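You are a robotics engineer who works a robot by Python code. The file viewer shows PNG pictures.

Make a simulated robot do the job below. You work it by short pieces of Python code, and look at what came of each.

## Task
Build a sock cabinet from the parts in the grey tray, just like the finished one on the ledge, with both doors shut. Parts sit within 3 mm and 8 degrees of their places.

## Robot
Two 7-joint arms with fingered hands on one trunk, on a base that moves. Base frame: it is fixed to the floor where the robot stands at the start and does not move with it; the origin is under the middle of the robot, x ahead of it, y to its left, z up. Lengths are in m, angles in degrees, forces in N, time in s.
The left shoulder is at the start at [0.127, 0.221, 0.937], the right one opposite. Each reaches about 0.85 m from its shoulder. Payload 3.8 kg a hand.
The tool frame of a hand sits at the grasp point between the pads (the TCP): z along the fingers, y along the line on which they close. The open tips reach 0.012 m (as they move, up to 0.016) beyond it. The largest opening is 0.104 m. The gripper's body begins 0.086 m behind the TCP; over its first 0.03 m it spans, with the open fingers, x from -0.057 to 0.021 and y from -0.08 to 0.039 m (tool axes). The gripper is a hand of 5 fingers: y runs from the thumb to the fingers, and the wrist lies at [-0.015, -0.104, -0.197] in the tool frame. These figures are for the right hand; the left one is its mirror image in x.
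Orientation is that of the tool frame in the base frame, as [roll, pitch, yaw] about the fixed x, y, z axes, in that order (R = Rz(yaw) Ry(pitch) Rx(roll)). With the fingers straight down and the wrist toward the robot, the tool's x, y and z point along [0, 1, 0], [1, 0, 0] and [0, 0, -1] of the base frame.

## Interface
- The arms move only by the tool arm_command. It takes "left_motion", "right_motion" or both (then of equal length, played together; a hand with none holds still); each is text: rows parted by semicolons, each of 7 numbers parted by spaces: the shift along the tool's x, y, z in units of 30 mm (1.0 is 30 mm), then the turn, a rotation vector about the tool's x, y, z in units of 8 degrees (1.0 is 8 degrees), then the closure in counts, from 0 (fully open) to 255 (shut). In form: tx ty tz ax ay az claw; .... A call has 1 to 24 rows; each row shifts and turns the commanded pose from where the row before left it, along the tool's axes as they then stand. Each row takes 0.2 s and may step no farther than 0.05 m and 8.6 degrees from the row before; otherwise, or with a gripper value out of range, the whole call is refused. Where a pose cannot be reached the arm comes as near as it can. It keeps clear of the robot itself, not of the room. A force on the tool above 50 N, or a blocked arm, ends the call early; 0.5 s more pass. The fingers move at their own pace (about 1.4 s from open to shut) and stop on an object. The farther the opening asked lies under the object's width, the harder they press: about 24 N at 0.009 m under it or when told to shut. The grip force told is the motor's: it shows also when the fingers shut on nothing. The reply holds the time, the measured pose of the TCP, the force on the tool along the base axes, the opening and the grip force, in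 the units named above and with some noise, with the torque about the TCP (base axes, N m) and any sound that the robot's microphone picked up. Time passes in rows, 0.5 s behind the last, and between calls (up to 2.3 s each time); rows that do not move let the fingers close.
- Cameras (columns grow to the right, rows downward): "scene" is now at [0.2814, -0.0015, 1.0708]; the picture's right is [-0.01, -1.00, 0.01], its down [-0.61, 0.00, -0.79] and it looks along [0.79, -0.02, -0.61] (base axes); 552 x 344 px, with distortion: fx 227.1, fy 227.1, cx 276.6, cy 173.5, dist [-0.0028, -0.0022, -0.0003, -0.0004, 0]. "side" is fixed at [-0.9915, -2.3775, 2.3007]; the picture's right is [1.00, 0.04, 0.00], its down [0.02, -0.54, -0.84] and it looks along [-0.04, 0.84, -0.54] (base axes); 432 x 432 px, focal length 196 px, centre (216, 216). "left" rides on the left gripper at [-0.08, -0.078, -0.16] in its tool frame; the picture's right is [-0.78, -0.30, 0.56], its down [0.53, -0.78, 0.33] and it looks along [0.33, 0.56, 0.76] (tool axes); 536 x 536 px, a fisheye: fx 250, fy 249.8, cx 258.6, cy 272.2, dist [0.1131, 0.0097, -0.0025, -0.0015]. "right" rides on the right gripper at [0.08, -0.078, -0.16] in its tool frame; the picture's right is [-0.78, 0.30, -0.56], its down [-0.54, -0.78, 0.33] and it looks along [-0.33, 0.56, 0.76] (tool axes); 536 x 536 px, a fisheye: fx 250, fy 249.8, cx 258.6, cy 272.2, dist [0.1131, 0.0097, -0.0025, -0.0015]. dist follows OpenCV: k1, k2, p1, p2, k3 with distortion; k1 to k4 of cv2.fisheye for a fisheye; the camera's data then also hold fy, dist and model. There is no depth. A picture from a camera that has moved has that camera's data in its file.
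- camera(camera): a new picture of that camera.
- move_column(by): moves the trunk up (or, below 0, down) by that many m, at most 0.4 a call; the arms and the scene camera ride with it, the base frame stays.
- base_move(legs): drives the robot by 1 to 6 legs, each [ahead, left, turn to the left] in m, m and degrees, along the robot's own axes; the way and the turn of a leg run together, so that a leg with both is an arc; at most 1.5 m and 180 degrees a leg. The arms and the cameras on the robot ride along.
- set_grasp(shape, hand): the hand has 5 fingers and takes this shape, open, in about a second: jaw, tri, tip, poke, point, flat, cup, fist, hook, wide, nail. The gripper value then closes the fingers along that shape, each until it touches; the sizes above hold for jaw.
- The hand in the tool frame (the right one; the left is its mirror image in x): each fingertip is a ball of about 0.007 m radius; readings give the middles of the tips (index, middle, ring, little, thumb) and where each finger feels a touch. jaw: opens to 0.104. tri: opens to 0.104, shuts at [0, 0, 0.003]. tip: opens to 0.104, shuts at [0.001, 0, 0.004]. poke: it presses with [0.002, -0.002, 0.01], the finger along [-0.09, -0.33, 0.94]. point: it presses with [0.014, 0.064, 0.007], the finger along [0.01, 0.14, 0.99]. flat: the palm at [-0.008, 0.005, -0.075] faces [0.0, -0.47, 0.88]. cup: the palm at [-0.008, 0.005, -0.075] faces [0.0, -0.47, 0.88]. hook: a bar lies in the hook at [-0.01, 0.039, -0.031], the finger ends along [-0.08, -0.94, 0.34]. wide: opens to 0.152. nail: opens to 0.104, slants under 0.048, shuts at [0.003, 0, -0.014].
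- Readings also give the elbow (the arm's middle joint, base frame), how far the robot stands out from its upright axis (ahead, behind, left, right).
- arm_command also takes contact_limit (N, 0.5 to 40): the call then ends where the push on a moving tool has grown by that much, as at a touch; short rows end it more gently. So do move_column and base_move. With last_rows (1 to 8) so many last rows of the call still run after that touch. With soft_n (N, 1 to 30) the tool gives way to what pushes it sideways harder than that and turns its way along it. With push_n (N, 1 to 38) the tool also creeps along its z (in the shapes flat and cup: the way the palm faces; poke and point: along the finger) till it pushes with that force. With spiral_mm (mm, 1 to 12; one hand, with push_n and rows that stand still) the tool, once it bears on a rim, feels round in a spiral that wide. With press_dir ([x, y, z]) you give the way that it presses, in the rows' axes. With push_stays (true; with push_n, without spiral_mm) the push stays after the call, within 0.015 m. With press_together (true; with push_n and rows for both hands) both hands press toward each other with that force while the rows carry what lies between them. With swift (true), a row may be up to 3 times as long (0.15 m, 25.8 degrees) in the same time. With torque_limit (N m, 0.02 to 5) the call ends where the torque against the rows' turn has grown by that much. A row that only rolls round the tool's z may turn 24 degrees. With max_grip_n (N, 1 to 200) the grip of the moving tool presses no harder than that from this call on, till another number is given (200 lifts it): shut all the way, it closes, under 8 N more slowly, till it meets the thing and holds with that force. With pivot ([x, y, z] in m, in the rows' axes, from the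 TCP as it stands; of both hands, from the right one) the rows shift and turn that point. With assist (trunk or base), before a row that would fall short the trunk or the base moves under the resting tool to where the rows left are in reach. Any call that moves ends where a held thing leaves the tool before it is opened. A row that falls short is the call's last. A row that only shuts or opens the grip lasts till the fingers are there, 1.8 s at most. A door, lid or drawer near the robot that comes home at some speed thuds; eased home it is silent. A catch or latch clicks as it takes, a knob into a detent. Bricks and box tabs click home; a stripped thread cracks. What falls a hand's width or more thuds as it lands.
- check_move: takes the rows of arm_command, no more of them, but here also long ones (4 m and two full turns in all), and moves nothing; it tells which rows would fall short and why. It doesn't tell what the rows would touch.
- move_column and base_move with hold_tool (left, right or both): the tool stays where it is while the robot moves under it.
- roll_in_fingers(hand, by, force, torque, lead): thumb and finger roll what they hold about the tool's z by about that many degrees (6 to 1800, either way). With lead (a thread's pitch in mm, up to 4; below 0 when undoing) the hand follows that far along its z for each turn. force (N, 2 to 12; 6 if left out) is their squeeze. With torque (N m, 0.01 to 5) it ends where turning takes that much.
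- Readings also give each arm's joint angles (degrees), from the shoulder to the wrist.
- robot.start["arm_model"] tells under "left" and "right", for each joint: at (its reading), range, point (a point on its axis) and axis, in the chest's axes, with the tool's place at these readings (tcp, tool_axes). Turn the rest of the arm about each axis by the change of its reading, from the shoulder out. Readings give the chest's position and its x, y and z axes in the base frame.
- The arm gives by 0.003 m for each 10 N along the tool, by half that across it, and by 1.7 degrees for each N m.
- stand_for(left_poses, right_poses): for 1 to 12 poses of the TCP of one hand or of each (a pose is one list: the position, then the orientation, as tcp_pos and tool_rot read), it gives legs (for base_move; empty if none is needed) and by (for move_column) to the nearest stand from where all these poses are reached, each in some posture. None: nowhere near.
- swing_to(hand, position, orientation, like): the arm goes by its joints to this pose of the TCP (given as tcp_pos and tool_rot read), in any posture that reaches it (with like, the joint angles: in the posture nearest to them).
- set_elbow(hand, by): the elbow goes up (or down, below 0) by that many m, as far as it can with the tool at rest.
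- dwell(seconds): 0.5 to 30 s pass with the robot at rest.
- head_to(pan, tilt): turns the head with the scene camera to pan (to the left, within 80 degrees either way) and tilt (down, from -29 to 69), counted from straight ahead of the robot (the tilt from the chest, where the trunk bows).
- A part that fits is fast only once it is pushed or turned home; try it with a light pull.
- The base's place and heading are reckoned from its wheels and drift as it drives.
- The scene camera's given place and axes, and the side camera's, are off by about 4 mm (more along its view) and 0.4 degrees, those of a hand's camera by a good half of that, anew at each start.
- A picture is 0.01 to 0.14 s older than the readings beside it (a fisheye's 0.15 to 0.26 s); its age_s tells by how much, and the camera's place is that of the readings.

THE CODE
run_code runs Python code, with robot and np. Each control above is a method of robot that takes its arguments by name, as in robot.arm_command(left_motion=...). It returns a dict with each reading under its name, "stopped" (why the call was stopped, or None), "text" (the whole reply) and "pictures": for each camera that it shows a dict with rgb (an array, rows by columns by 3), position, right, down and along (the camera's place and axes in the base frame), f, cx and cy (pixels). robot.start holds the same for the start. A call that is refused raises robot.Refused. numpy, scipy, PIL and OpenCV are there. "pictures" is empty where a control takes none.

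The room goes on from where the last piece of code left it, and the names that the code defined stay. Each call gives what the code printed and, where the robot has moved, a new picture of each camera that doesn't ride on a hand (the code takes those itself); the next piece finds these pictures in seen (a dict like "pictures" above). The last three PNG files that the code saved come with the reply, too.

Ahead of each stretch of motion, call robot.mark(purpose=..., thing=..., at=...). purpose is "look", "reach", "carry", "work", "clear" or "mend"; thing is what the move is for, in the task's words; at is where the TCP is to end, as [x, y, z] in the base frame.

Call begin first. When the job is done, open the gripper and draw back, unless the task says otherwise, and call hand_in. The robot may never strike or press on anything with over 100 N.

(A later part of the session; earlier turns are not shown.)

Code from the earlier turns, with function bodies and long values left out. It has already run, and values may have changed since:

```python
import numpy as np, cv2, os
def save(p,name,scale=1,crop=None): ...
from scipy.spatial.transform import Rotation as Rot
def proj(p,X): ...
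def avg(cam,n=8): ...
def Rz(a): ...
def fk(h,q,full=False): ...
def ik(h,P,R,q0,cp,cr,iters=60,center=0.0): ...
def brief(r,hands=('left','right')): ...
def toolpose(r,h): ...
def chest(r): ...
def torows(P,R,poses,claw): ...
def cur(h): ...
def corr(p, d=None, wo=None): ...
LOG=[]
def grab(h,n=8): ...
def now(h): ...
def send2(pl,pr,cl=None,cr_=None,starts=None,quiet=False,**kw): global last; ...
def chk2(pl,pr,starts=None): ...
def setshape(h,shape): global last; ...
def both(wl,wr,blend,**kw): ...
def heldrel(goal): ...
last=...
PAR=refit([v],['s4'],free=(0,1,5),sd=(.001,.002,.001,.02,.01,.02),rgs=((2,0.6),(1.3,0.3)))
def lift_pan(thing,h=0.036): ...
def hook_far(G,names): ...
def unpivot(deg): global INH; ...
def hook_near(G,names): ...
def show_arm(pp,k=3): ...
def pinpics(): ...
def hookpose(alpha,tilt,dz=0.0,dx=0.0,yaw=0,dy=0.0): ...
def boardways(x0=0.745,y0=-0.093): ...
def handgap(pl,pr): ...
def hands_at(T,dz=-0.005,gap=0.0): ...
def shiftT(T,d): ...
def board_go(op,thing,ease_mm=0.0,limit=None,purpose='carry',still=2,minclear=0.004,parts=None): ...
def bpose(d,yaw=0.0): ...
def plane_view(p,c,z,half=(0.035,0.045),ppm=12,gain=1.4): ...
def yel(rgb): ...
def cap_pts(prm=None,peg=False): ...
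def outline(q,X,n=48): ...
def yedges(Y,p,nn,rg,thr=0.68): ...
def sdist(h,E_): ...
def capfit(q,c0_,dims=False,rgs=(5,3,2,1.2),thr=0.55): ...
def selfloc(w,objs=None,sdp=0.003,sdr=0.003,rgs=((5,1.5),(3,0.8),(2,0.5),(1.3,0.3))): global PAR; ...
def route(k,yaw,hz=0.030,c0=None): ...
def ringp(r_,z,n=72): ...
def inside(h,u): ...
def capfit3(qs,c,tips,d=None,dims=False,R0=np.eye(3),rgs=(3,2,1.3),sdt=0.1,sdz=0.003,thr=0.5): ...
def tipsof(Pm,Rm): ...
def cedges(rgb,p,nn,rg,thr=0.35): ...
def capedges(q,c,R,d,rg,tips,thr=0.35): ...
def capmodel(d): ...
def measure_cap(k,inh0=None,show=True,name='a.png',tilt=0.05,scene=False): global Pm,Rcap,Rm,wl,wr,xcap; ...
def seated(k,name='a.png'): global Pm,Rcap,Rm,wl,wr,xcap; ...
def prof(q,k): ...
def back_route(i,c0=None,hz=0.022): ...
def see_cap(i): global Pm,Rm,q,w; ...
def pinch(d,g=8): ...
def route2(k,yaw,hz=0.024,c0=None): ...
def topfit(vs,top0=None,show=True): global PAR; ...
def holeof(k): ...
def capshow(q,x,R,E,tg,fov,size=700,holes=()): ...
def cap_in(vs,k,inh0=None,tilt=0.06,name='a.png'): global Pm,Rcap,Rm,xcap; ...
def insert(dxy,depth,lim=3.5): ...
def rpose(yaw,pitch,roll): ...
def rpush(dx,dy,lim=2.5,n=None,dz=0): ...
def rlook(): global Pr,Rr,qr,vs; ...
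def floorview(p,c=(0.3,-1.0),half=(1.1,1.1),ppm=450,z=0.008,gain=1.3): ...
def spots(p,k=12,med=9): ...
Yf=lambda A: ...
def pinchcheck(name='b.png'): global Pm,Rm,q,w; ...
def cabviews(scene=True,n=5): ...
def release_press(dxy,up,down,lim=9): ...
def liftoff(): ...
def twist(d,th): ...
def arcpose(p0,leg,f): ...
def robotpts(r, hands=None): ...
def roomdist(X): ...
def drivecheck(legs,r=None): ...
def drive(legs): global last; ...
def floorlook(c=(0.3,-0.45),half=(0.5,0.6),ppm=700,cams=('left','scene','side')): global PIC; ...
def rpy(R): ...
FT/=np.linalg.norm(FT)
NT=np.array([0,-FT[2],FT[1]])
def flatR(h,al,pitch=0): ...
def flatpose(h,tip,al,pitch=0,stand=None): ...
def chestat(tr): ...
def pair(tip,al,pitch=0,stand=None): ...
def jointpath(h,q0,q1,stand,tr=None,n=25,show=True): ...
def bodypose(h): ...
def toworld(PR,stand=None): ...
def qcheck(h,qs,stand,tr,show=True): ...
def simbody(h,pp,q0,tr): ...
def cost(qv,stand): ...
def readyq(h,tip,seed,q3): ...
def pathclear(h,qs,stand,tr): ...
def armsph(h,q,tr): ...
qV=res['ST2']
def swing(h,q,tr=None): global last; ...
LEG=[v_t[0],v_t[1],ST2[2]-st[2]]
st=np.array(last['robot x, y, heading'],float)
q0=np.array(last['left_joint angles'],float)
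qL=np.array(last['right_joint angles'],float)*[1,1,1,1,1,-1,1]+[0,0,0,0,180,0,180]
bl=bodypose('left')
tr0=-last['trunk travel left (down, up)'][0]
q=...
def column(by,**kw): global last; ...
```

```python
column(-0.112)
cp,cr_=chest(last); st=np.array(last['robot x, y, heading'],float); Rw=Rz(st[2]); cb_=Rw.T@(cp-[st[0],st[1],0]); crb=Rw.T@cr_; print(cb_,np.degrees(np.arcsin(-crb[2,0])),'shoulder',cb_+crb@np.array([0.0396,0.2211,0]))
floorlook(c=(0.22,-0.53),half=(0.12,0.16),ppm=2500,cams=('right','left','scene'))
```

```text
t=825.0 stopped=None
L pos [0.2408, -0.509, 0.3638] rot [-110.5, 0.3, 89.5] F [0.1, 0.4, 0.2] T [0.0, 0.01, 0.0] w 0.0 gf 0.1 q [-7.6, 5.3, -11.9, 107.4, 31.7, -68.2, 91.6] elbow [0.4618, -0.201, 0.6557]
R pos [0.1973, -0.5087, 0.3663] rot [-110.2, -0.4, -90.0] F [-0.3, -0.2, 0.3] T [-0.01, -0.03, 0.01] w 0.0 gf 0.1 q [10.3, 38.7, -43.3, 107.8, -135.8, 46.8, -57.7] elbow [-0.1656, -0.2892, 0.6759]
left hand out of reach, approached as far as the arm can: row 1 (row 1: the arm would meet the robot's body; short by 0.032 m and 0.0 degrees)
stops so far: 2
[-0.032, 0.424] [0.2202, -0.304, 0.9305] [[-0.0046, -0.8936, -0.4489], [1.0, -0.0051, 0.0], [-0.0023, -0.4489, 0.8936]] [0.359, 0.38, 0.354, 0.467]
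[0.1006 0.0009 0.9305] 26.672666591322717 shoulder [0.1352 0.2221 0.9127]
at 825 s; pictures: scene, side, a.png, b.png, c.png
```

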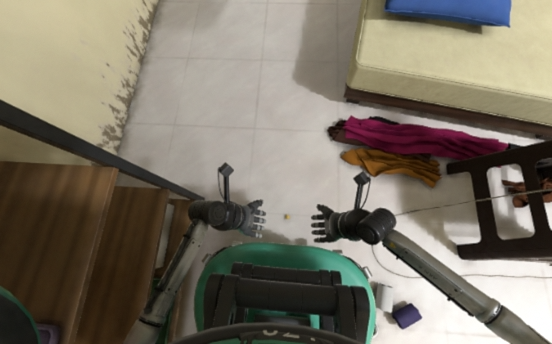

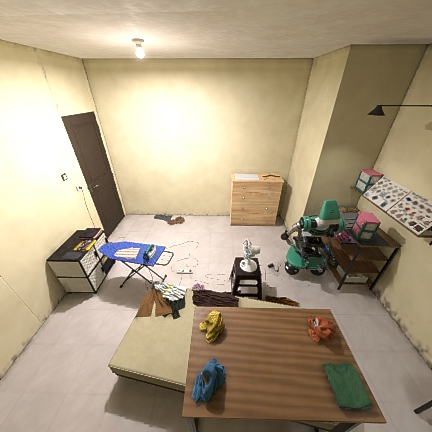

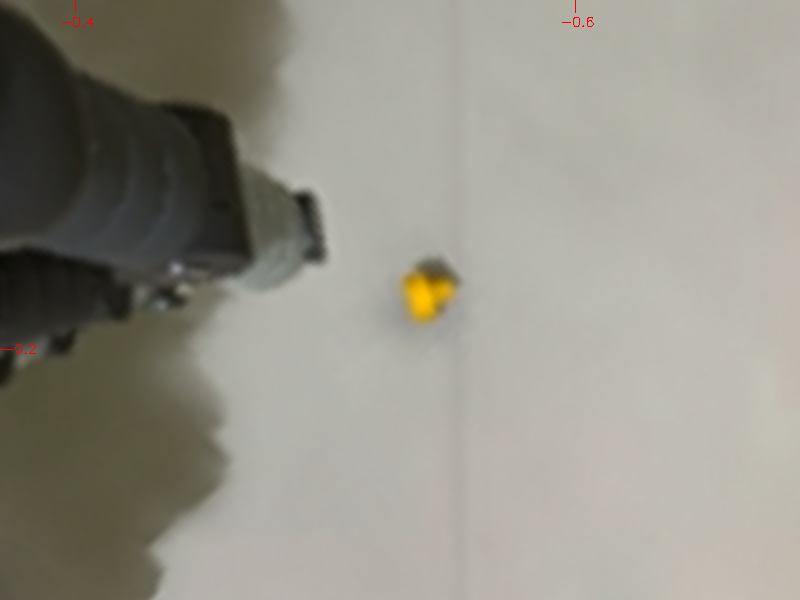

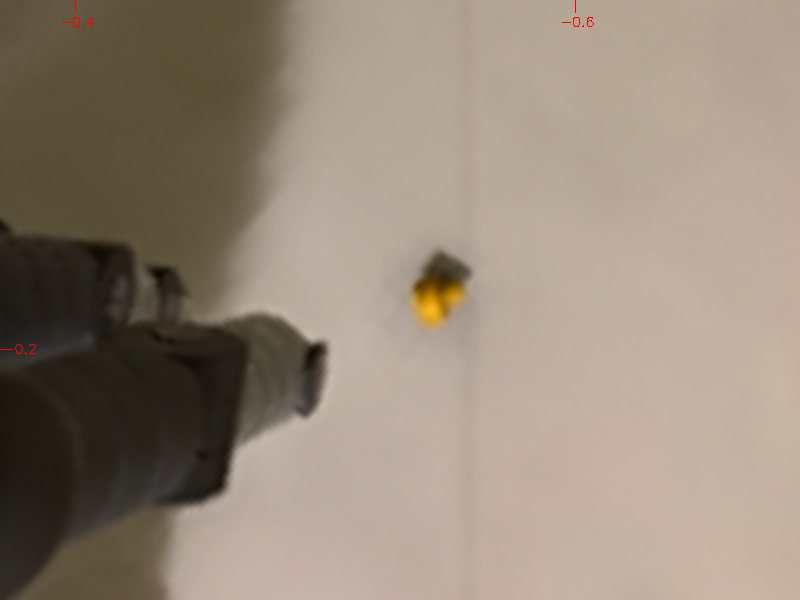

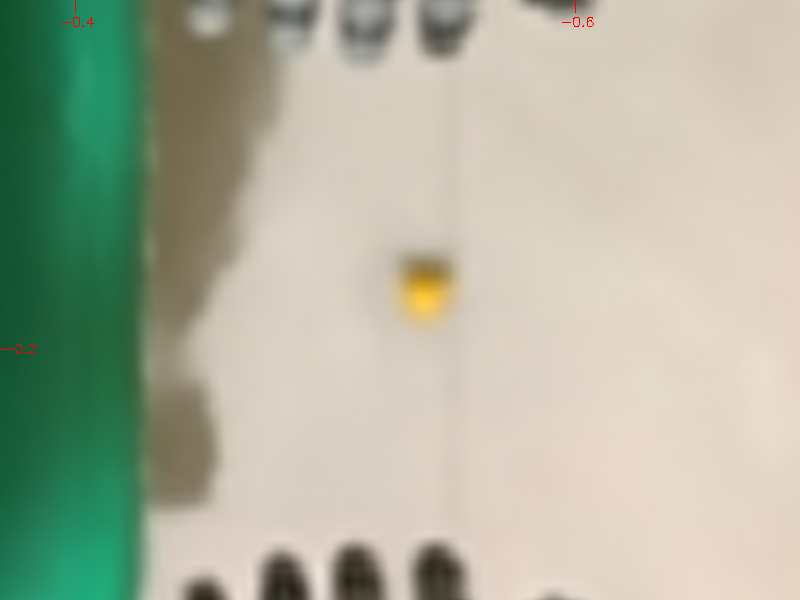

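```python
TIPF={'right':np.array([-0.0105,0.1059,-0.0192]),'left':np.array([0.0105,0.1059,-0.0192])}
def chestat(tr):
    pit=np.interp(tr,[0,0.032,0.05,0.112,0.2,0.313,0.456],[30.9,26.7,24.5,17.7,10.6,3.3,-4]); a=np.radians(pit)
    return np.array([-0.033+0.3*np.sin(a),0,0.630+tr+0.3*np.cos(a)]),Rot.from_euler('y',a).as_matrix()
def stand(): return np.array(last['robot x, y, heading'],float)
def pairplan(goals,starts=None,v=0.03,w=6,blend=0.02):
    # goals: list of (tip,al,pitch) in the robot's frame
    sl,sr=starts or (now('left'),now('right')); s=stand()
    return both([sl]+[flatpose('left',*g,stand=s) for g in goals],[sr]+[flatpose('right',*g,stand=s) for g in goals],blend,v=v,w=w)
S0=(now('left'),now('right'))
for x in (0.28,0.30,0.32,0.335):
    for al in (5,12):
        pa,pb=pairplan([((x,0.06,0.2),al,0),((x,0.03,0.12),al,0),((x,0.016,0.08),al,0),((x,0.016,0.03),al,0)],S0,v=0.02)
        t=chk2(pa,pb,S0); s=stand(); zs=[round(float((p[0]+p[1]@TIPF['left'])[2]),3) for p in pa]
        print(x,al,len(pa),zs[-7:],t[:420].replace('\n',' / '))
```

```text
0.28 5 15 [0.126, 0.109, 0.091, 0.072, 0.054, 0.037, 0.03] left hand would fall short: row 2, 3, 4, 5, 6, 7, 8, 9, 10, 11, 12, 13, 14, 15 (row 2: the arm would meet the robot's body; short by 0.015 m and 1.0 degrees; no clear posture reaches the last pose from here; with assist the robot looks for a place from which the rows are in reach) / right hand would fall short: row 2, 3, 4, 5, 6, 7, 8, 9, 10, 11, 12, 13, 14, 15 (row 2: the arm would meet the robot's body; short by 0.01
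0.28 12 14 [0.13, 0.112, 0.093, 0.074, 0.055, 0.037, 0.03] left hand would fall short: row 2, 3, 4, 5, 6, 7, 8, 9, 10, 11, 12, 13, 14 (row 2: the arm would meet the robot's body; short by 0.017 m and 1.0 degrees; no clear posture reaches the last pose from here; with assist the robot looks for a place from which the rows are in reach) / right hand would fall short: row 2, 3, 4, 5, 6, 7, 8, 9, 10, 11, 12, 13, 14 (row 2: the arm would meet the robot's body; short by 0.016 m and 
0.3 5 15 [0.126, 0.108, 0.091, 0.072, 0.053, 0.037, 0.03] left hand would fall short: row 2, 3, 4, 5, 6, 7, 8, 9, 10, 11, 12, 13, 14, 15 (row 2: the arm would meet the robot's body; short by 0.015 m and 1.0 degrees; no clear posture reaches the last pose from here; with assist the robot looks for a place from which the rows are in reach) / right hand would fall short: row 2, 3, 4, 5, 6, 7, 8, 9, 10, 11, 12, 13, 14, 15 (row 2: the arm would meet the robot's body; short by 0.01
0.3 12 14 [0.13, 0.111, 0.093, 0.074, 0.054, 0.037, 0.03] left hand would fall short: row 2, 3, 4, 5, 6, 7, 8, 9, 10, 11, 12, 13, 14 (row 2: the arm would meet the robot's body; short by 0.017 m and 1.0 degrees; no clear posture reaches the last pose from here; with assist the robot looks for a place from which the rows are in reach) / right hand would fall short: row 2, 3, 4, 5, 6, 7, 8, 9, 10, 11, 12, 13, 14 (row 2: the arm would meet the robot's body; short by 0.017 m and 
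0.32 5 15 [0.127, 0.109, 0.091, 0.073, 0.054, 0.037, 0.03] left hand would fall short: row 2, 3, 4, 5, 6, 7, 8, 9, 10, 11, 12, 13, 14, 15 (row 2: the arm would meet the robot's body; short by 0.015 m and 1.0 degrees; no clear posture reaches the last pose from here; with assist the robot looks for a place from which the rows are in reach) / right hand would fall short: row 2, 3, 4, 5, 6, 7, 8, 9, 10, 11, 12, 13, 14, 15 (row 2: the arm would meet the robot's body; short by 0.01
0.32 12 14 [0.131, 0.113, 0.094, 0.075, 0.055, 0.037, 0.03] left hand would fall short: row 2, 3, 4, 5, 6, 7, 8, 9, 10, 11, 12, 13, 14 (row 2: the arm would meet the robot's body; short by 0.017 m and 1.0 degrees; no clear posture reaches the last pose from here; with assist the robot looks for a place from which the rows are in reach) / right hand would fall short: row 2, 3, 4, 5, 6, 7, 8, 9, 10, 11, 12, 13, 14 (row 2: the arm would meet the robot's body; short by 0.016 m and 
0.335 5 15 [0.129, 0.111, 0.093, 0.074, 0.054, 0.037, 0.03] left hand would fall short: row 2, 3, 4, 5, 6, 7, 8, 9, 10, 11, 12, 13, 14, 15 (row 2: the arm would meet the robot's body; short by 0.015 m and 0.0 degrees; no clear posture reaches the last pose from here; with assist the robot looks for a place from which the rows are in reach) / right hand would fall short: row 2, 3, 4, 5, 6, 7, 8, 9, 10, 11, 12, 13, 14, 15 (row 2: the arm would meet the robot's body; short by 0.01
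0.335 12 15 [0.126, 0.108, 0.091, 0.072, 0.053, 0.037, 0.03] left hand would fall short: row 2, 3, 4, 5, 6, 7, 8, 9, 10, 11, 12, 13, 14, 15 (row 2: the arm would meet the robot's body; short by 0.015 m and 1.0 degrees; no clear posture reaches the last pose from here; with assist the robot looks for a place from which the rows are in reach) / right hand would fall short: row 2, 3, 4, 5, 6, 7, 8, 9, 10, 11, 12, 13, 14, 15 (row 2: the arm would meet the robot's body; short by 0.01
at 825 s; pictures: scene, side
```

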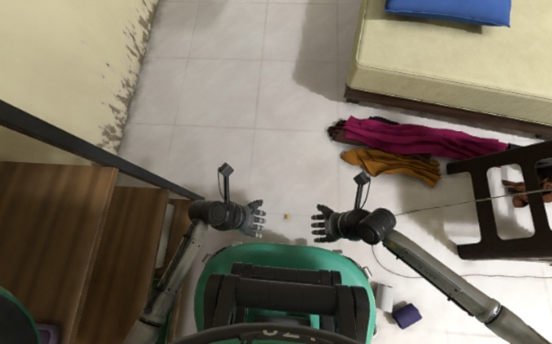

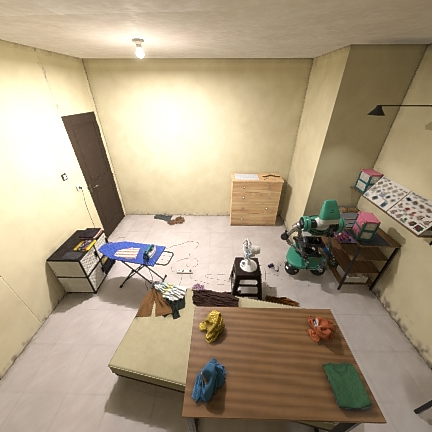

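```python
import re
def tryposes(goals,hands=('left','right'),starts=None):
    # one row for each goal
    sl,sr=starts or S0; s=stand(); kw={}
    for h,s0 in (('left',sl),('right',sr)):
        if h in hands: kw[h+'_motion']=';'.join(torows(*s0,[flatpose(h,*g,stand=s) for g in goals],0))
    t=robot.check_move(**kw)['text']; out=[]
    for l in t.split('\n'):
        if 'fall short' in l:
            m=re.search(r'\(row (\d+): ([^;]*); short by ([\d.]+) m',l); out.append('%s row %s %s: %s %s'%(l[:1],m.group(1),goals[int(m.group(1))-1],m.group(2),m.group(3)) if m else l[:200])
    return out or 'ok'
pre=[((0.37,0.075,0.27),8,0)]
for z in (0.2,0.12,0.07):
    print('z',z,tryposes(pre+[((0.37,0.075,z),8,0)]+[((round(x,3),0.075,z),8,0) for x in np.arange(0.35,0.24,-0.01)]))
for al in (0,5,10,15,20):
    print('al',al,tryposes(pre+[((0.35,0.075,0.12),al,0)]+[((0.35,round(y,3),0.12),al,0) for y in np.arange(0.05,0.0,-0.004)]))
```

```text
z 0.2 ["l row 5 ((np.float64(0.33), 0.075, 0.2), 8, 0): the arm would meet the robot's body 0.005", "r row 5 ((np.float64(0.33), 0.075, 0.2), 8, 0): the arm would meet the robot's body 0.004"]
z 0.12 ["l row 5 ((np.float64(0.33), 0.075, 0.12), 8, 0): the arm would meet the robot's body 0.005", "r row 5 ((np.float64(0.33), 0.075, 0.12), 8, 0): the arm would meet the robot's body 0.004"]
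z 0.07 ['l row 2 ((0.37, 0.075, 0.07), 8, 0): the arm is stretched 0.008', 'r row 2 ((0.37, 0.075, 0.07), 8, 0): the arm is stretched 0.008']
al 0 ok
al 5 ok
al 10 ok
al 15 ok
al 20 ok
at 825 s; pictures: scene, side
```

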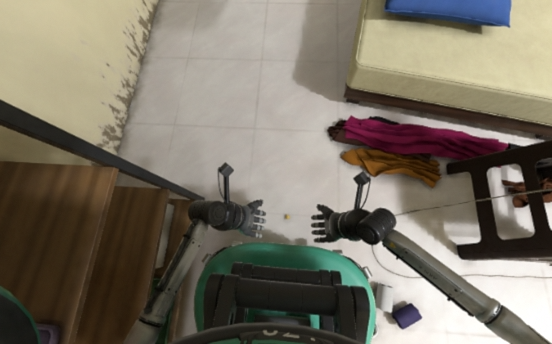

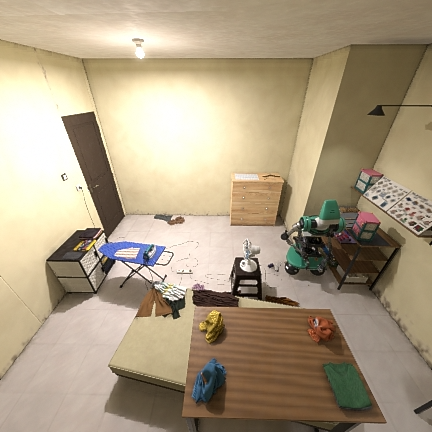

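```python
pa,pb=pairplan([((0.355,0.07,0.265),8,0),((0.355,0.055,0.17),8,4)],S0,v=0.025); pa+=[pa[-1]]; pb+=[pb[-1]]; t=chk2(pa,pb,S0); print(t)
if t.startswith('every'):
    send2(pa,pb,0,0,starts=S0); column(-0.034)
    cp,cr_=chest(last); st=stand(); Rw=Rz(st[2]); cb_=Rw.T@(cp-[st[0],st[1],0]); crb=Rw.T@cr_; print(cb_,np.degrees(np.arcsin(-crb[2,0])),'shoulder',cb_+crb@np.array([0.0396,0.2211,0]))
```

```text
every row is in reach
t=827.2 stopped=None
L pos [0.2194, -0.5628, 0.2631] rot [-109.9, 3.9, 89.4] F [0.9, 0.7, 0.1] T [0.0, 0.02, 0.0] w 0.0 gf 0.2 q [14.4, 12.7, -28.9, 75.1, 45.4, -45.6, 91.3] elbow [0.4922, -0.3057, 0.6238]
R pos [0.2164, -0.5628, 0.2632] rot [-109.9, -3.9, -90.3] F [-0.6, 0.4, -0.3] T [-0.02, 0.06, 0.02] w 0.0 gf 0.1 q [22.6, 23.6, -47.5, 75.5, -126.5, 36.3, -76.6] elbow [-0.0959, -0.3383, 0.6354]
left joints allow a turn about the tool's z of: [30.0, -10.0]
right joints allow a turn about the tool's z of: [10.0, -90.0]
stops so far: 2
   left err mm [ 1.8 -0.4 -0.3] deg [ 0.1   0.2  -0.11]
   right err mm [-0.1 -0.4 -0.2] deg [ 0.1  -0.21  0.21]
t=828.2 stopped=None
L pos [0.2186, -0.5619, 0.2315] rot [-110.0, 4.2, 89.4] F [-0.4, 0.7, -0.3] T [-0.03, -0.01, 0.0] w 0.0 gf 0.1 q [9.7, 2.4, -14.6, 80.8, 35.9, -53.1, 82.2] elbow [0.4493, -0.279, 0.5832]
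R pos [0.2173, -0.5629, 0.232] rot [-110.1, -3.9, -90.4] F [-0.3, -0.2, 0.3] T [0.01, -0.05, 0.05] w 0.0 gf 0.0 q [29.3, 29.4, -56.5, 80.9, -128.4, 32.4, -66.0] elbow [-0.1239, -0.3644, 0.5999]
right hand out of reach, approached as far as the arm can: row 1
stops so far: 2
[0.0, 0.456] [0.2214, -0.3229, 0.8892] [[-0.0044, -0.8588, -0.5123], [1.0, -0.0051, -0.0001], [-0.0025, -0.5123, 0.8588]] [0.413, 0.38, 0.354, 0.423]
[0.1194 0.0022 0.8892] 30.817330153635194 shoulder [0.1526 0.2235 0.8689]
at 828 s; pictures: scene, side
```

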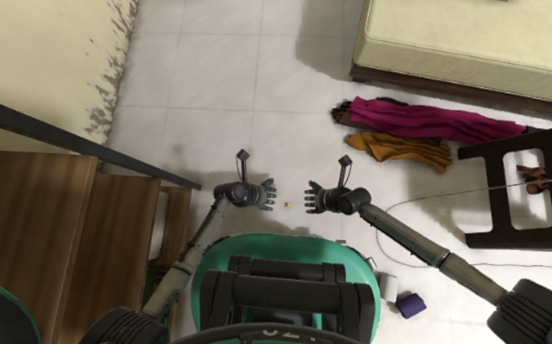

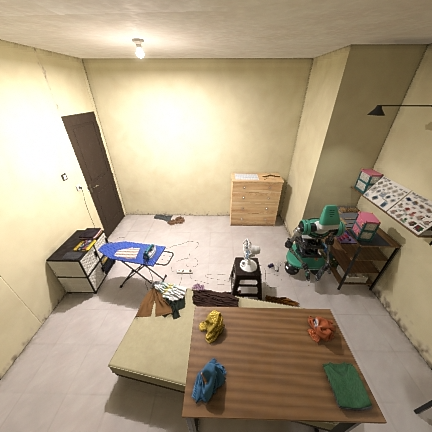

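```python
S0=(now('left'),now('right'))
def lowest(x,al,pit,y=0.016,hands=('left',)):
    zs=[0.04,0.03,0.025,0.02,0.017,0.014,0.012,0.010,0.008,0.006,0.004,0.002,0.0]
    goals=[((x+0.035,0.04,0.11),al,pit),((x+0.02,0.03,0.06),al,pit)]+[((x,y,z),al,pit) for z in zs]
    o=tryposes(goals,hands)
    if o=='ok': return 'ok'
    m=re.search(r'row (\d+) .*: (.*) ([\d.]+)$',o[0]); k=int(m.group(1))
    return '%s%s(%s)'%('B' if 'body' in m.group(2) else 'S' if 'stretch' in m.group(2) else '?',goals[k-1][0][2],m.group(3)[2:])
for al in (0,5,10):
    print('al',al)
    for x in (0.31,0.32,0.33,0.34,0.35,0.36):
        print('  x',x,[(pit,lowest(x,al,pit)) for pit in (-10,-5,0,5,10,15)])
```

```text
al 0
  x 0.31 [(-10, 'B0.06(026)'), (-5, 'B0.06(036)'), (0, 'B0.06(046)'), (5, 'B0.11(004)'), (10, 'B0.11(02)'), (15, 'B0.11(035)')]
  x 0.32 [(-10, 'B0.04(021)'), (-5, 'B0.04(031)'), (0, 'B0.06(009)'), (5, 'B0.06(025)'), (10, 'B0.11(006)'), (15, 'B0.11(021)')]
  x 0.33 [(-10, 'S0.03(012)'), (-5, 'B0.04(011)'), (0, 'B0.04(021)'), (5, 'B0.04(031)'), (10, 'B0.06(031)'), (15, 'B0.11(01)')]
  x 0.34 [(-10, 'S0.04(01)'), (-5, 'S0.03(004)'), (0, 'B0.04(004)'), (5, 'B0.04(015)'), (10, 'B0.04(033)'), (15, 'B0.06(038)')]
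  x 0.35 [(-10, 'S0.04(018)'), (-5, 'S0.03(007)'), (0, 'S0.02(007)'), (5, 'B0.025(004)'), (10, 'B0.04(019)'), (15, 'B0.06(017)')]
  x 0.36 [(-10, 'S0.04(028)'), (-5, 'S0.03(011)'), (0, 'S0.025(006)'), (5, 'S0.02(004)'), (10, 'B0.04(008)'), (15, 'B0.04(031)')]
al 5
  x 0.31 [(-10, 'B0.06(024)'), (-5, 'B0.06(035)'), (0, 'B0.06(044)'), (5, 'B0.11(005)'), (10, 'B0.11(015)'), (15, 'B0.11(029)')]
  x 0.32 [(-10, 'B0.04(019)'), (-5, 'B0.04(029)'), (0, 'B0.06(009)'), (5, 'B0.06(021)'), (10, 'B0.11(006)'), (15, 'B0.11(018)')]
  x 0.33 [(-10, 'S0.03(011)'), (-5, 'B0.04(01)'), (0, 'B0.04(019)'), (5, 'B0.04(028)'), (10, 'B0.06(022)'), (15, 'B0.11(01)')]
  x 0.34 [(-10, 'S0.04(01)'), (-5, 'B0.04(01)'), (0, 'S0.02(005)'), (5, 'B0.04(013)'), (10, 'B0.06(006)'), (15, 'B0.06(033)')]
  x 0.35 [(-10, 'S0.04(018)'), (-5, 'S0.03(008)'), (0, 'S0.025(003)'), (5, 'S0.017(004)'), (10, 'B0.04(014)'), (15, 'B0.06(009)')]
  x 0.36 [(-10, 'S0.04(028)'), (-5, 'S0.03(011)'), (0, 'B0.04(01)'), (5, 'S0.02(005)'), (10, 'B0.04(004)'), (15, 'B0.04(027)')]
al 10
  x 0.31 [(-10, 'B0.06(023)'), (-5, 'B0.06(035)'), (0, 'B0.06(042)'), (5, 'B0.06(052)'), (10, 'B0.11(009)'), (15, 'B0.11(02)')]
  x 0.32 [(-10, 'B0.04(018)'), (-5, 'B0.04(028)'), (0, 'B0.06(007)'), (5, 'B0.06(02)'), (10, 'B0.06(042)'), (15, 'B0.11(011)')]
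  x 0.33 [(-10, 'S0.04(007)'), (-5, 'B0.04(022)'), (0, 'B0.04(019)'), (5, 'B0.04(029)'), (10, 'B0.06(013)'), (15, 'B0.06(048)')]
  x 0.34 [(-10, 'S0.04(015)'), (-5, 'S0.03(007)'), (0, 'B0.04(008)'), (5, 'B0.04(011)'), (10, 'B0.06(009)'), (15, 'B0.06(02)')]
  x 0.35 [(-10, 'S0.04(023)'), (-5, 'S0.03(011)'), (0, 'S0.025(007)'), (5, 'S0.02(006)'), (10, 'B0.04(011)'), (15, 'B0.06(009)')]
  x 0.36 [(-10, 'S0.04(033)'), (-5, 'S0.04(008)'), (0, 'S0.03(006)'), (5, 'S0.025(004)'), (10, 'S0.02(007)'), (15, 'B0.04(03)')]
at 828 s; pictures: scene, side
```

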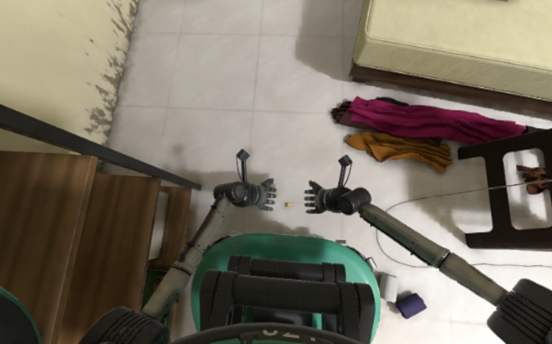

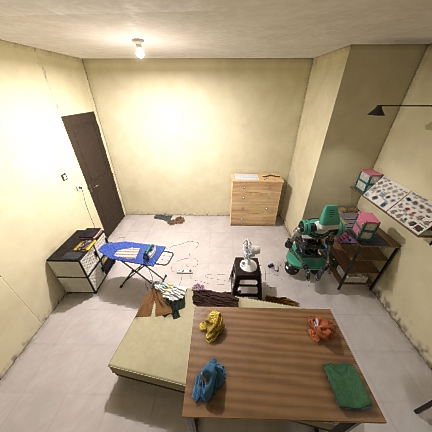

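```python
import inspect
print(TIPF)
print(last['text'])
cp,cr_=chest(last); print(cp,cr_)
from scipy.optimize import minimize
def tipof(h,q,T=None):
    p,r=fk(h,np.array(q,float)); return p+r@(TIPF[h] if T is None else T)
sh=np.array([0.0396,0.2211,0.0001])
for e in (2,6,10,15,20,25,30,35):
    best=None
    for s in range(6):
        q0=np.array([10,2,-15,e,np.random.uniform(-150,150),np.random.uniform(-50,50),np.random.uniform(-150,150)])
        r=minimize(lambda v:-np.linalg.norm(tipof('left',[10,2,-15,e,*v])-sh),q0[4:],bounds=[(-164,164),(-115,115),(-172,172)])
        if best is None or r.fun<best.fun: best=r
    print(e,round(-best.fun,4),best.x.round())
save(avg('side',6)['rgb'],'a.png')
save(avg('scene',6)['rgb'],'b.png')
```

```text
{'right': array([-0.0105,  0.1059, -0.0192]), 'left': array([ 0.0105,  0.1059, -0.0192])}
time_s: 828.2
left_tcp_pos: [0.2186, -0.5619, 0.2315]
left_tool_rot: [-110.0, 4.2, 89.4]
left_ft_force: [-0.4, 0.7, -0.3]
left_ft_torque: [-0.03, -0.01, 0.0]
left_grip_width: 0.0
left_grip_force: 0.1
left_shape: flat
left_fingertips: [[-0.0107, 0.0952, -0.0237], [0.01, 0.1059, -0.0186], [0.0321, 0.0971, -0.0241], [0.055, 0.0745, -0.0359], [-0.0405, 0.0565, -0.0477]]
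left_joint angles: [9.7, 2.4, -14.6, 80.8, 35.9, -53.1, 82.2]
left_elbow: [0.4493, -0.279, 0.5832]
right_tcp_pos: [0.2173, -0.5629, 0.232]
right_tool_rot: [-110.1, -3.9, -90.4]
right_ft_force: [-0.3, -0.2, 0.3]
right_ft_torque: [0.01, -0.05, 0.05]
right_grip_width: 0.0
right_grip_force: 0.0
right_shape: flat
right_fingertips: [[0.012, 0.0932, -0.022], [-0.0109, 0.1059, -0.0197], [-0.033, 0.0982, -0.0233], [-0.0547, 0.0763, -0.0362], [0.0403, 0.0559, -0.0462]]
right_joint angles: [29.3, 29.4, -56.5, 80.9, -128.4, 32.4, -66.0]
right_elbow: [-0.1239, -0.3644, 0.5999]
right hand out of reach, approached as far as the arm can: row 1
trunk travel left (down, up): [0.0, 0.456]
robot x, y, heading: [0.2202, -0.2035, -90.5]
stands out: [0.413, 0.38, 0.354, 0.423]
chest position: [0.2214, -0.3229, 0.8892]
chest axes: [[-0.0044, -0.8588, -0.5123], [1.0, -0.0051, -0.0001], [-0.0025, -0.5123, 0.8588]]
head pan, tilt: [4.9, 48.0]
stops so far: 2
[ 0.2214 -0.3229  0.8892] [[-0.0044  1.     -0.0025]
 [-0.8588 -0.0051 -0.5123]
 [-0.5123 -0.0001  0.8588]]
2 0.8967 [-141.  -12.    1.]
6 0.898 [ 16. -15.   8.]
10 0.8985 [-68. -14. -16.]
15 0.8982 [ -70.    9. -144.]
20 0.8966 [-121.   -5.  -35.]
25 0.8939 [-33. -21. -26.]
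30 0.89 [-38. -21. -38.]
35 0.8849 [ -45.   -6. -111.]
at 828 s; pictures: a.png, b.png
```

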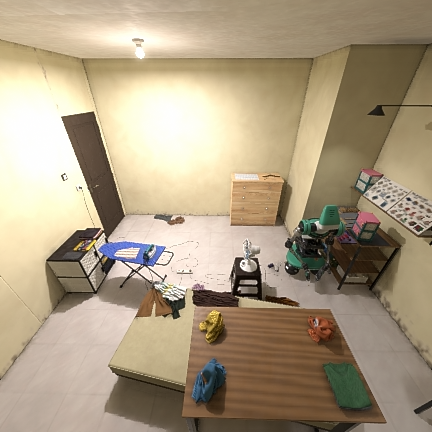

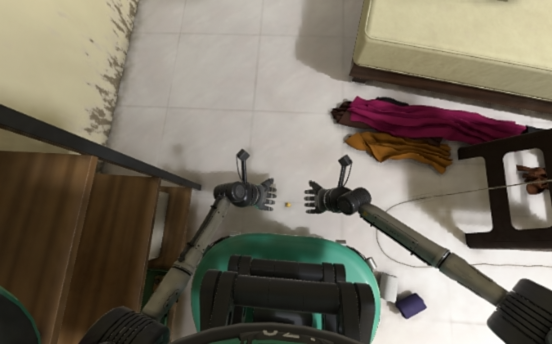

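```python
print(FT,NT)
UW={'left':np.array([0.0105-0.015,0.2099,0.1778]),'right':np.array([-0.0105+0.015,0.2099,0.1778])}
SHB=np.array([0.153,0.2215,0.869])
def spinpose(h,tip,spin,dp=0,dl=0,stand_=None):
    # hand's wrist-to-tip line along the shoulder-to-tip line, less dp deg forward lean, less dl deg inward lean; spin 0: palms face each other
    sg=1 if h=='left' else -1
    tip=np.array(tip,float); d=tip-SHB; 
    pf=np.arctan2(d[0],-d[2])-np.radians(dp); pl=np.arctan2(-d[1],-d[2])-np.radians(dl)
    d=np.array([np.tan(pf),-np.tan(pl),-1]); d/=np.linalg.norm(d)
    n=np.array([0,-1.,0]); n-=d*(n@d); n/=np.linalg.norm(n); n=Rot.from_rotvec(-d*np.radians(spin)).apply(n)
    M=np.array([1,sg,1]); d=d*M; n=n*M; tip=tip*M
    u=UW[h]/np.linalg.norm(UW[h]); m=NT-u*(NT@u); m/=np.linalg.norm(m)
    R=np.stack([d,n,np.cross(d,n)],1)@np.stack([u,m,np.cross(u,m)],1).T
    P=tip-R@TIPF[h]
    return toworld((P,R),stand_)
def low2(h,x,y,spin,dp=0,dl=0,zs=(0.06,0.04,0.03,0.026,0.023,0.021,0.019,0.017,0.015,0.013,0.011,0.009,0.007,0.004,0.0),full=False):
    ps=[spinpose(h,(x+0.05,y+0.04,0.13),spin/2,dp+3,dl),spinpose(h,(x+0.04,y+0.03,0.11),spin,dp+3,dl),spinpose(h,(x+0.02,y+0.01,0.08),spin,dp+1,dl)]+[spinpose(h,(x,y,z),spin,dp,dl) for z in zs]
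    t=robot.check_move(**{h+'_motion':';'.join(torows(*now(h),ps,0))})['text']
    if full: return t
    m=re.search(r'\(row (\d+): ([^;]*); short by ([\d.]+) m',t)
    if not m: return 'ok' if 'fall short' not in t else t[:100]
    k=int(m.group(1))-4
    return '%s%s(%s)'%('B' if 'body' in m.group(2) else 'S' if 'stretch' in m.group(2) else '?',zs[k] if k>=0 else 'pre%d'%k,m.group(3)[2:])
print(low2('left',0.35,0.012,0,8,full=True))
for spin in (-90,-60,-30,0,30,60,90):
    print(spin,[ (x,low2('left',x,0.012,spin,6)) for x in (0.32,0.335,0.35)])
```

```text
[0.     0.8821 0.4711] [ 0.     -0.4711  0.8821]
left hand would fall short: row 17, 18 (row 17: the arm is stretched; short by 0.003 m and 0.0 degrees; no clear posture reaches the last pose from here; with assist the robot looks for a place from which the rows are in reach)
left fingertips at the last pose, as now bent (base frame): [[0.229, -0.574, 0.013], [0.229, -0.554, 0.0], [0.229, -0.531, 0.009], [0.231, -0.507, 0.032], [0.231, -0.601, 0.061]]
-90 [(0.32, 'Bpre-1(015)'), (0.335, 'B0.06(027)'), (0.35, 'B0.06(017)')]
-60 [(0.32, 'Bpre-1(017)'), (0.335, 'B0.06(03)'), (0.35, 'B0.06(018)')]
-30 [(0.32, 'Bpre-1(019)'), (0.335, 'B0.06(029)'), (0.35, 'B0.06(012)')]
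0 [(0.32, 'Bpre-1(018)'), (0.335, 'B0.06(024)'), (0.35, 'B0.06(005)')]
30 [(0.32, 'Bpre-1(005)'), (0.335, 'B0.06(016)'), (0.35, 'B0.03(004)')]
60 [(0.32, 'Bpre-1(014)'), (0.335, 'Bpre-1(019)'), (0.35, 'Bpre-1(018)')]
90 [(0.32, 'Bpre-2(036)'), (0.335, 'Bpre-2(033)'), (0.35, 'Bpre-2(036)')]
at 828 s; pictures: scene, side
```

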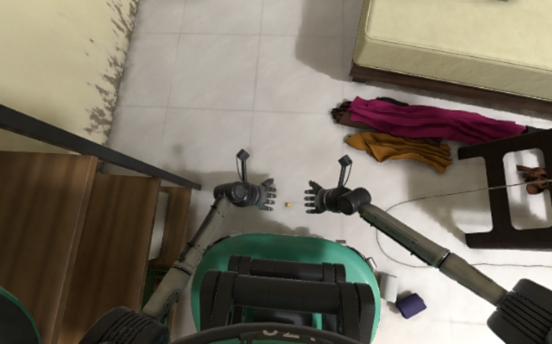

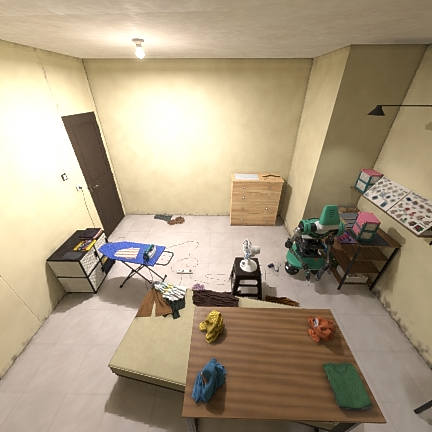

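```python
print(lowest(0.35,1.4,5,y=0.012), lowest(0.35,1.4,5,y=0.012,hands=('right',)))
print(flatpose('left',(0.35,0.012,0.01),1.4,5,stand=stand())); print(spinpose('left',(0.35,0.012,0.01),0,8))
for h in ('left','right'):
  for spin in (-20,0,20,30):
    for dp in (7,8,10,12):
        print(h,spin,dp,[ (x,low2(h,x,0.012,spin,dp)) for x in (0.34,0.35,0.36)])
```

```text
B0.025(003) S0.017(004)
(array([ 0.1644, -0.556 ,  0.0966]), array([[ 0.0087,  0.4487, -0.8936],
       [ 0.9962, -0.0818, -0.0314],
       [-0.0872, -0.8899, -0.4477]]))
(array([ 0.1645, -0.5575,  0.0966]), array([[ 0.0091,  0.4473, -0.8943],
       [ 0.9976, -0.0658, -0.0227],
       [-0.069 , -0.8919, -0.4468]]))
left -20 7 [(0.34, 'B0.06(019)'), (0.35, 'B0.06(006)'), (0.36, 'S0.021(003)')]
left -20 8 [(0.34, 'B0.06(016)'), (0.35, 'B0.06(009)'), (0.36, 'S0.021(004)')]
left -20 10 [(0.34, 'B0.06(008)'), (0.35, 'S0.021(004)'), (0.36, 'S0.023(004)')]
left -20 12 [(0.34, 'B0.06(009)'), (0.35, 'S0.023(004)'), (0.36, 'S0.026(004)')]
left 0 7 [(0.34, 'B0.06(016)'), (0.35, 'S0.004(003)'), (0.36, 'S0.019(005)')]
left 0 8 [(0.34, 'B0.06(012)'), (0.35, 'S0.004(003)'), (0.36, 'S0.021(004)')]
left 0 10 [(0.34, 'B0.06(01)'), (0.35, 'S0.004(003)'), (0.36, 'S0.023(005)')]
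left 0 12 [(0.34, 'B0.06(007)'), (0.35, 'S0.023(005)'), (0.36, 'S0.026(004)')]
left 20 7 [(0.34, 'B0.06(008)'), (0.35, 'S0.017(004)'), (0.36, 'S0.019(004)')]
left 20 8 [(0.34, 'B0.06(007)'), (0.35, 'S0.019(003)'), (0.36, 'S0.021(004)')]
left 20 10 [(0.34, 'B0.04(021)'), (0.35, 'S0.021(003)'), (0.36, 'S0.023(004)')]
left 20 12 [(0.34, 'S0.021(004)'), (0.35, 'S0.023(004)'), (0.36, 'S0.026(004)')]
left 30 7 [(0.34, 'B0.06(006)'), (0.35, 'S0.017(004)'), (0.36, 'S0.019(005)')]
left 30 8 [(0.34, 'B0.06(007)'), (0.35, 'S0.019(003)'), (0.36, 'S0.021(004)')]
left 30 10 [(0.34, 'S0.019(003)'), (0.35, 'S0.021(004)'), (0.36, 'S0.023(004)')]
left 30 12 [(0.34, 'S0.021(004)'), (0.35, 'S0.023(004)'), (0.36, 'S0.026(004)')]
right -20 7 [(0.34, 'B0.06(015)'), (0.35, 'B0.06(004)'), (0.36, 'S0.019(004)')]
right -20 8 [(0.34, 'B0.06(012)'), (0.35, 'S0.017(004)'), (0.36, 'S0.021(003)')]
right -20 10 [(0.34, 'B0.06(005)'), (0.35, 'S0.021(003)'), (0.36, 'S0.023(003)')]
right -20 12 [(0.34, 'S0.021(003)'), (0.35, 'S0.023(004)'), (0.36, 'S0.026(003)')]
right 0 7 [(0.34, 'B0.06(014)'), (0.35, 'S0.004(003)'), (0.36, 'S0.019(004)')]
right 0 8 [(0.34, 'B0.06(012)'), (0.35, 'S0.004(003)'), (0.36, 'S0.021(003)')]
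right 0 10 [(0.34, 'B0.06(008)'), (0.35, 'S0.021(003)'), (0.36, 'S0.023(003)')]
right 0 12 [(0.34, 'B0.06(006)'), (0.35, 'S0.023(004)'), (0.36, 'S0.023(006)')]
right 20 7 [(0.34, 'B0.06(007)'), (0.35, 'S0.015(005)'), (0.36, 'S0.019(004)')]
right 20 8 [(0.34, 'B0.06(005)'), (0.35, 'S0.017(004)'), (0.36, 'S0.021(003)')]
right 20 10 [(0.34, 'B0.04(015)'), (0.35, 'S0.019(004)'), (0.36, 'S0.023(003)')]
right 20 12 [(0.34, 'S0.021(003)'), (0.35, 'S0.023(003)'), (0.36, 'S0.026(003)')]
right 30 7 [(0.34, 'B0.04(019)'), (0.35, 'S0.015(005)'), (0.36, 'S0.019(004)')]
right 30 8 [(0.34, 'S0.015(004)'), (0.35, 'S0.017(004)'), (0.36, 'S0.019(004)')]
right 30 10 [(0.34, 'S0.017(004)'), (0.35, 'S0.019(005)'), (0.36, 'S0.023(003)')]
right 30 12 [(0.34, 'S0.021(003)'), (0.35, 'S0.023(004)'), (0.36, 'S0.026(003)')]
at 828 s; pictures: scene, side
```

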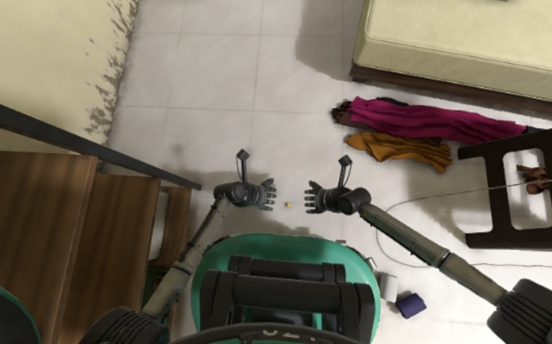

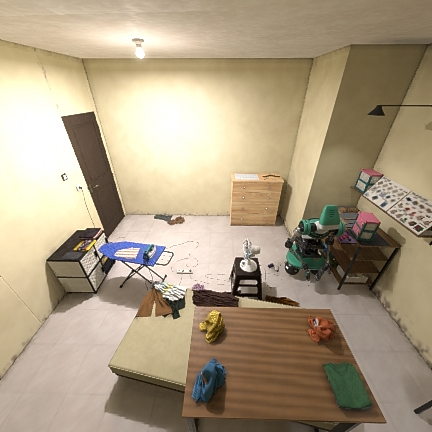

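```python
print(len(LOG))
rows=[]
for i,r in enumerate(LOG):
    for h in ('left','right'):
        if h+'_fingertips' in r and r.get(h+'_shape') in ('tip','poke','point','flat','nail') :
            F=np.array(r[h+'_ft_force']); 
            if np.linalg.norm(F)>2.2 or r[h+'_shape']=='flat':
                P,R=toolpose(r,h); rows.append((i,h[0],r['time_s'],r[h+'_shape'],r[h+'_grip_width'],r[h+'_grip_force'],(R.T@F).round(1).tolist(),(np.array(r[h+'_fingertips'])[[0,1,4]]*1000).round(1).tolist()))
for x in rows[-70:]: print(x)
print(set(k for r in LOG for k in r))
pl=grab('left',6); pr=grab('right',6)
save(pl['rgb'],'a.png'); save(pr['rgb'],'b.png')
```

```text
233
(188, 'l', 663.8, 'tip', 0.004, 5.8, [0.3, -2.0, -7.5], [[-0.9, 7.3, 3.3], [9.3, -2.8, -51.2], [-0.4, -7.1, 2.0]])
(189, 'l', 668.3, 'tip', 0.0042, 6.5, [-1.0, -0.0, -17.5], [[-0.9, 7.3, 3.3], [8.0, -1.9, -58.5], [0.0, -6.0, 1.8]])
(193, 'l', 692.4, 'tip', 0.0102, 10.1, [0.2, 0.1, -9.7], [[-0.9, 12.1, 3.9], [9.0, -2.4, -59.3], [-1.9, -15.2, 3.8]])
(198, 'r', 732.7, 'poke', 0.0, 0.1, [0.7, 0.5, -2.3], [[1.4, 0.9, 2.3], [-9.3, -3.5, -46.9], [6.2, -2.9, -41.1]])
(207, 'l', 757.1, 'tip', 0.0118, 5.3, [0.3, -1.0, -7.1], [[-1.7, 11.2, 3.6], [8.2, -3.2, -56.7], [0.1, -14.2, 2.1]])
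(209, 'l', 763.4, 'tip', 0.0058, 4.8, [0.9, 0.7, -7.5], [[-0.4, 8.1, 4.2], [8.9, -4.2, -52.1], [-0.1, -9.1, 1.7]])
(218, 'l', 786.0, 'tip', 0.0034, 0.0, [-0.2, 0.0, -3.8], [[-1.2, 9.3, 3.7], [8.4, -4.0, -47.1], [0.5, -10.3, 2.8]])
(225, 'r', 810.6, 'flat', 0.0, 0.2, [0.2, 0.1, 0.4], [[11.8, 92.7, -21.0], [-10.9, 105.9, -19.7], [39.8, 56.4, -47.4]])
(226, 'r', 812.6, 'flat', 0.0, 0.2, [0.5, -0.1, 0.1], [[11.8, 92.7, -21.0], [-10.9, 105.9, -19.7], [40.3, 55.9, -46.2]])
(227, 'l', 817.1, 'flat', 0.0, 0.1, [0.0, -0.2, 0.1], [[-10.7, 95.2, -23.7], [10.0, 105.9, -18.6], [-40.5, 56.5, -47.7]])
(227, 'r', 817.1, 'flat', 0.0, 0.1, [0.3, 0.5, -0.2], [[12.3, 93.4, -21.1], [-10.9, 105.9, -19.7], [40.3, 55.9, -46.2]])
(228, 'l', 820.4, 'flat', 0.0, 0.1, [0.8, -0.3, 0.6], [[-10.7, 95.2, -23.7], [10.0, 105.9, -18.6], [-40.5, 56.5, -47.7]])
(228, 'r', 820.4, 'flat', 0.0, 0.0, [-0.2, -0.1, -0.0], [[11.4, 94.6, -22.0], [-10.9, 105.9, -19.7], [40.3, 55.9, -46.2]])
(229, 'l', 823.4, 'flat', 0.0, 0.1, [-0.3, -0.2, -0.7], [[-10.7, 95.2, -23.7], [10.0, 105.9, -18.6], [-40.5, 56.5, -47.7]])
(229, 'r', 823.4, 'flat', 0.0, 0.0, [-1.1, 0.5, -0.6], [[11.9, 95.2, -22.1], [-10.9, 105.9, -19.7], [40.3, 55.9, -46.2]])
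(230, 'l', 825.0, 'flat', 0.0, 0.1, [0.4, -0.2, -0.2], [[-10.7, 95.2, -23.7], [10.0, 105.9, -18.6], [-40.5, 56.5, -47.7]])
(230, 'r', 825.0, 'flat', 0.0, 0.1, [0.2, -0.2, -0.4], [[12.0, 93.2, -22.0], [-10.9, 105.9, -19.7], [40.3, 55.9, -46.2]])
(231, 'l', 827.2, 'flat', 0.0, 0.2, [0.7, 0.2, -0.9], [[-10.7, 95.2, -23.7], [10.0, 105.9, -18.6], [-40.5, 56.5, -47.7]])
(231, 'r', 827.2, 'flat', 0.0, 0.1, [-0.4, 0.5, -0.5], [[12.0, 93.2, -22.0], [-10.9, 105.9, -19.7], [40.3, 55.9, -46.2]])
(232, 'l', 828.2, 'flat', 0.0, 0.1, [0.7, 0.1, 0.5], [[-10.7, 95.2, -23.7], [10.0, 105.9, -18.6], [-40.5, 56.5, -47.7]])
(232, 'r', 828.2, 'flat', 0.0, 0.0, [0.2, -0.2, -0.4], [[12.0, 93.2, -22.0], [-10.9, 105.9, -19.7], [40.3, 55.9, -46.2]])
{'left_tool_rot', 'stands out', 'right_mean force', 'stopped in row 10 (left hand)', 'right_grip_force', 'left_grip_width', 'right_touch', 'stops so far', 'chest position', 'stopped in row 6 (left hand)', 'left_fingertips', 'chest axes', 'right_fingertips', 'text', 'time_s', 'heard', 'left_grip_force', 'left_tcp_pos', 'the left wrist leant on something, up to 18 N', 'stopped in row 2 (left hand)', 'stopped in row 3 (left hand)', 'robot x, y, heading', "left joints allow a turn about the tool's z of", 'left_joint angles', "right joints allow a turn about the tool's z of", 'left_touch', 'left_ft_torque', 'right_grip_width', 'stopped in row 11 (left hand)', 'right_elbow', 'right hand out of reach, approached as far as the arm can', 'stopped in row 9 (left hand)', 'right_ft_torque', 'stopped in row 7 (left hand)', 'left_ft_force', 'stopped in row 8 (left hand)', 'right_tcp_pos', 'stopped in row 5 (left hand)', 'trunk travel left (down, up)', 'the left wrist leant on something, up to 4 N', 'left_mean force', 'head pan, tilt', 'left hand out of reach, approached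 as far as the arm can', 'right_shape', 'right_joint angles', 'right_tool_rot', 'right_ft_force', 'stopped in row 24 (left hand)', 'stopped', 'left_elbow', 'left_shape'}
at 828 s; pictures: a.png, b.png
```

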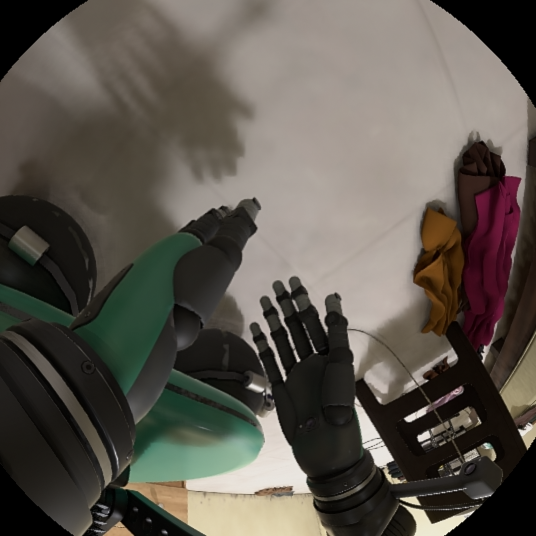

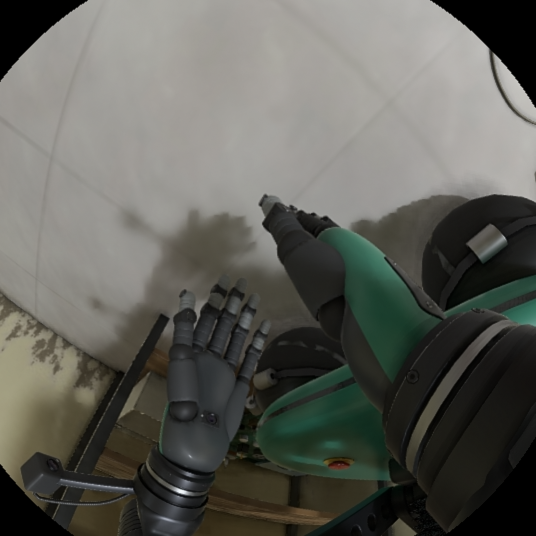

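```python
import cv2
def planeimg(q,O,U,V,half=(0.04,0.04),ppm=10,gain=1.0,gamma=1.0):
    nu,nv=int(2*half[0]*ppm*1000),int(2*half[1]*ppm*1000)
    a,b=np.meshgrid((np.arange(nu)+0.5)/ppm/1000-half[0],(np.arange(nv)+0.5)/ppm/1000-half[1])
    X=O+a[...,None]*U+b[...,None]*V
    uv=proj(q,X.reshape(-1,3)).reshape(nv,nu,2).astype(np.float32)
    im=cv2.remap(q['rgb'].astype(np.float32),uv[...,0],uv[...,1],cv2.INTER_CUBIC)
    return np.clip(255*(np.clip(im*gain,0,255)/255)**gamma,0,255)
PL=corr(grab('left',16),PAR['left']); PR_=corr(grab('right',16),PAR['right'])
for h,q,n in (('right',PL,'a'),('left',PR_,'b')):
    P,R=cur(h); O=P+R@(TIPF[h]-0.02*FT)
    im=planeimg(q,O,R[:,0],R@FT,half=(0.05,0.04),ppm=10,gain=1.0,gamma=0.6).astype(np.uint8).copy()
    for t in last[h+'_fingertips'][:4]:
        d=np.array(t)-(TIPF[h]-0.02*FT); cv2.circle(im,(int(500+d[0]*1e4),int(400+d@FT*1e4)),70,(255,0,0),1)
    save(im,n+'.png')
```

```text
at 828 s; pictures: a.png, b.png
```

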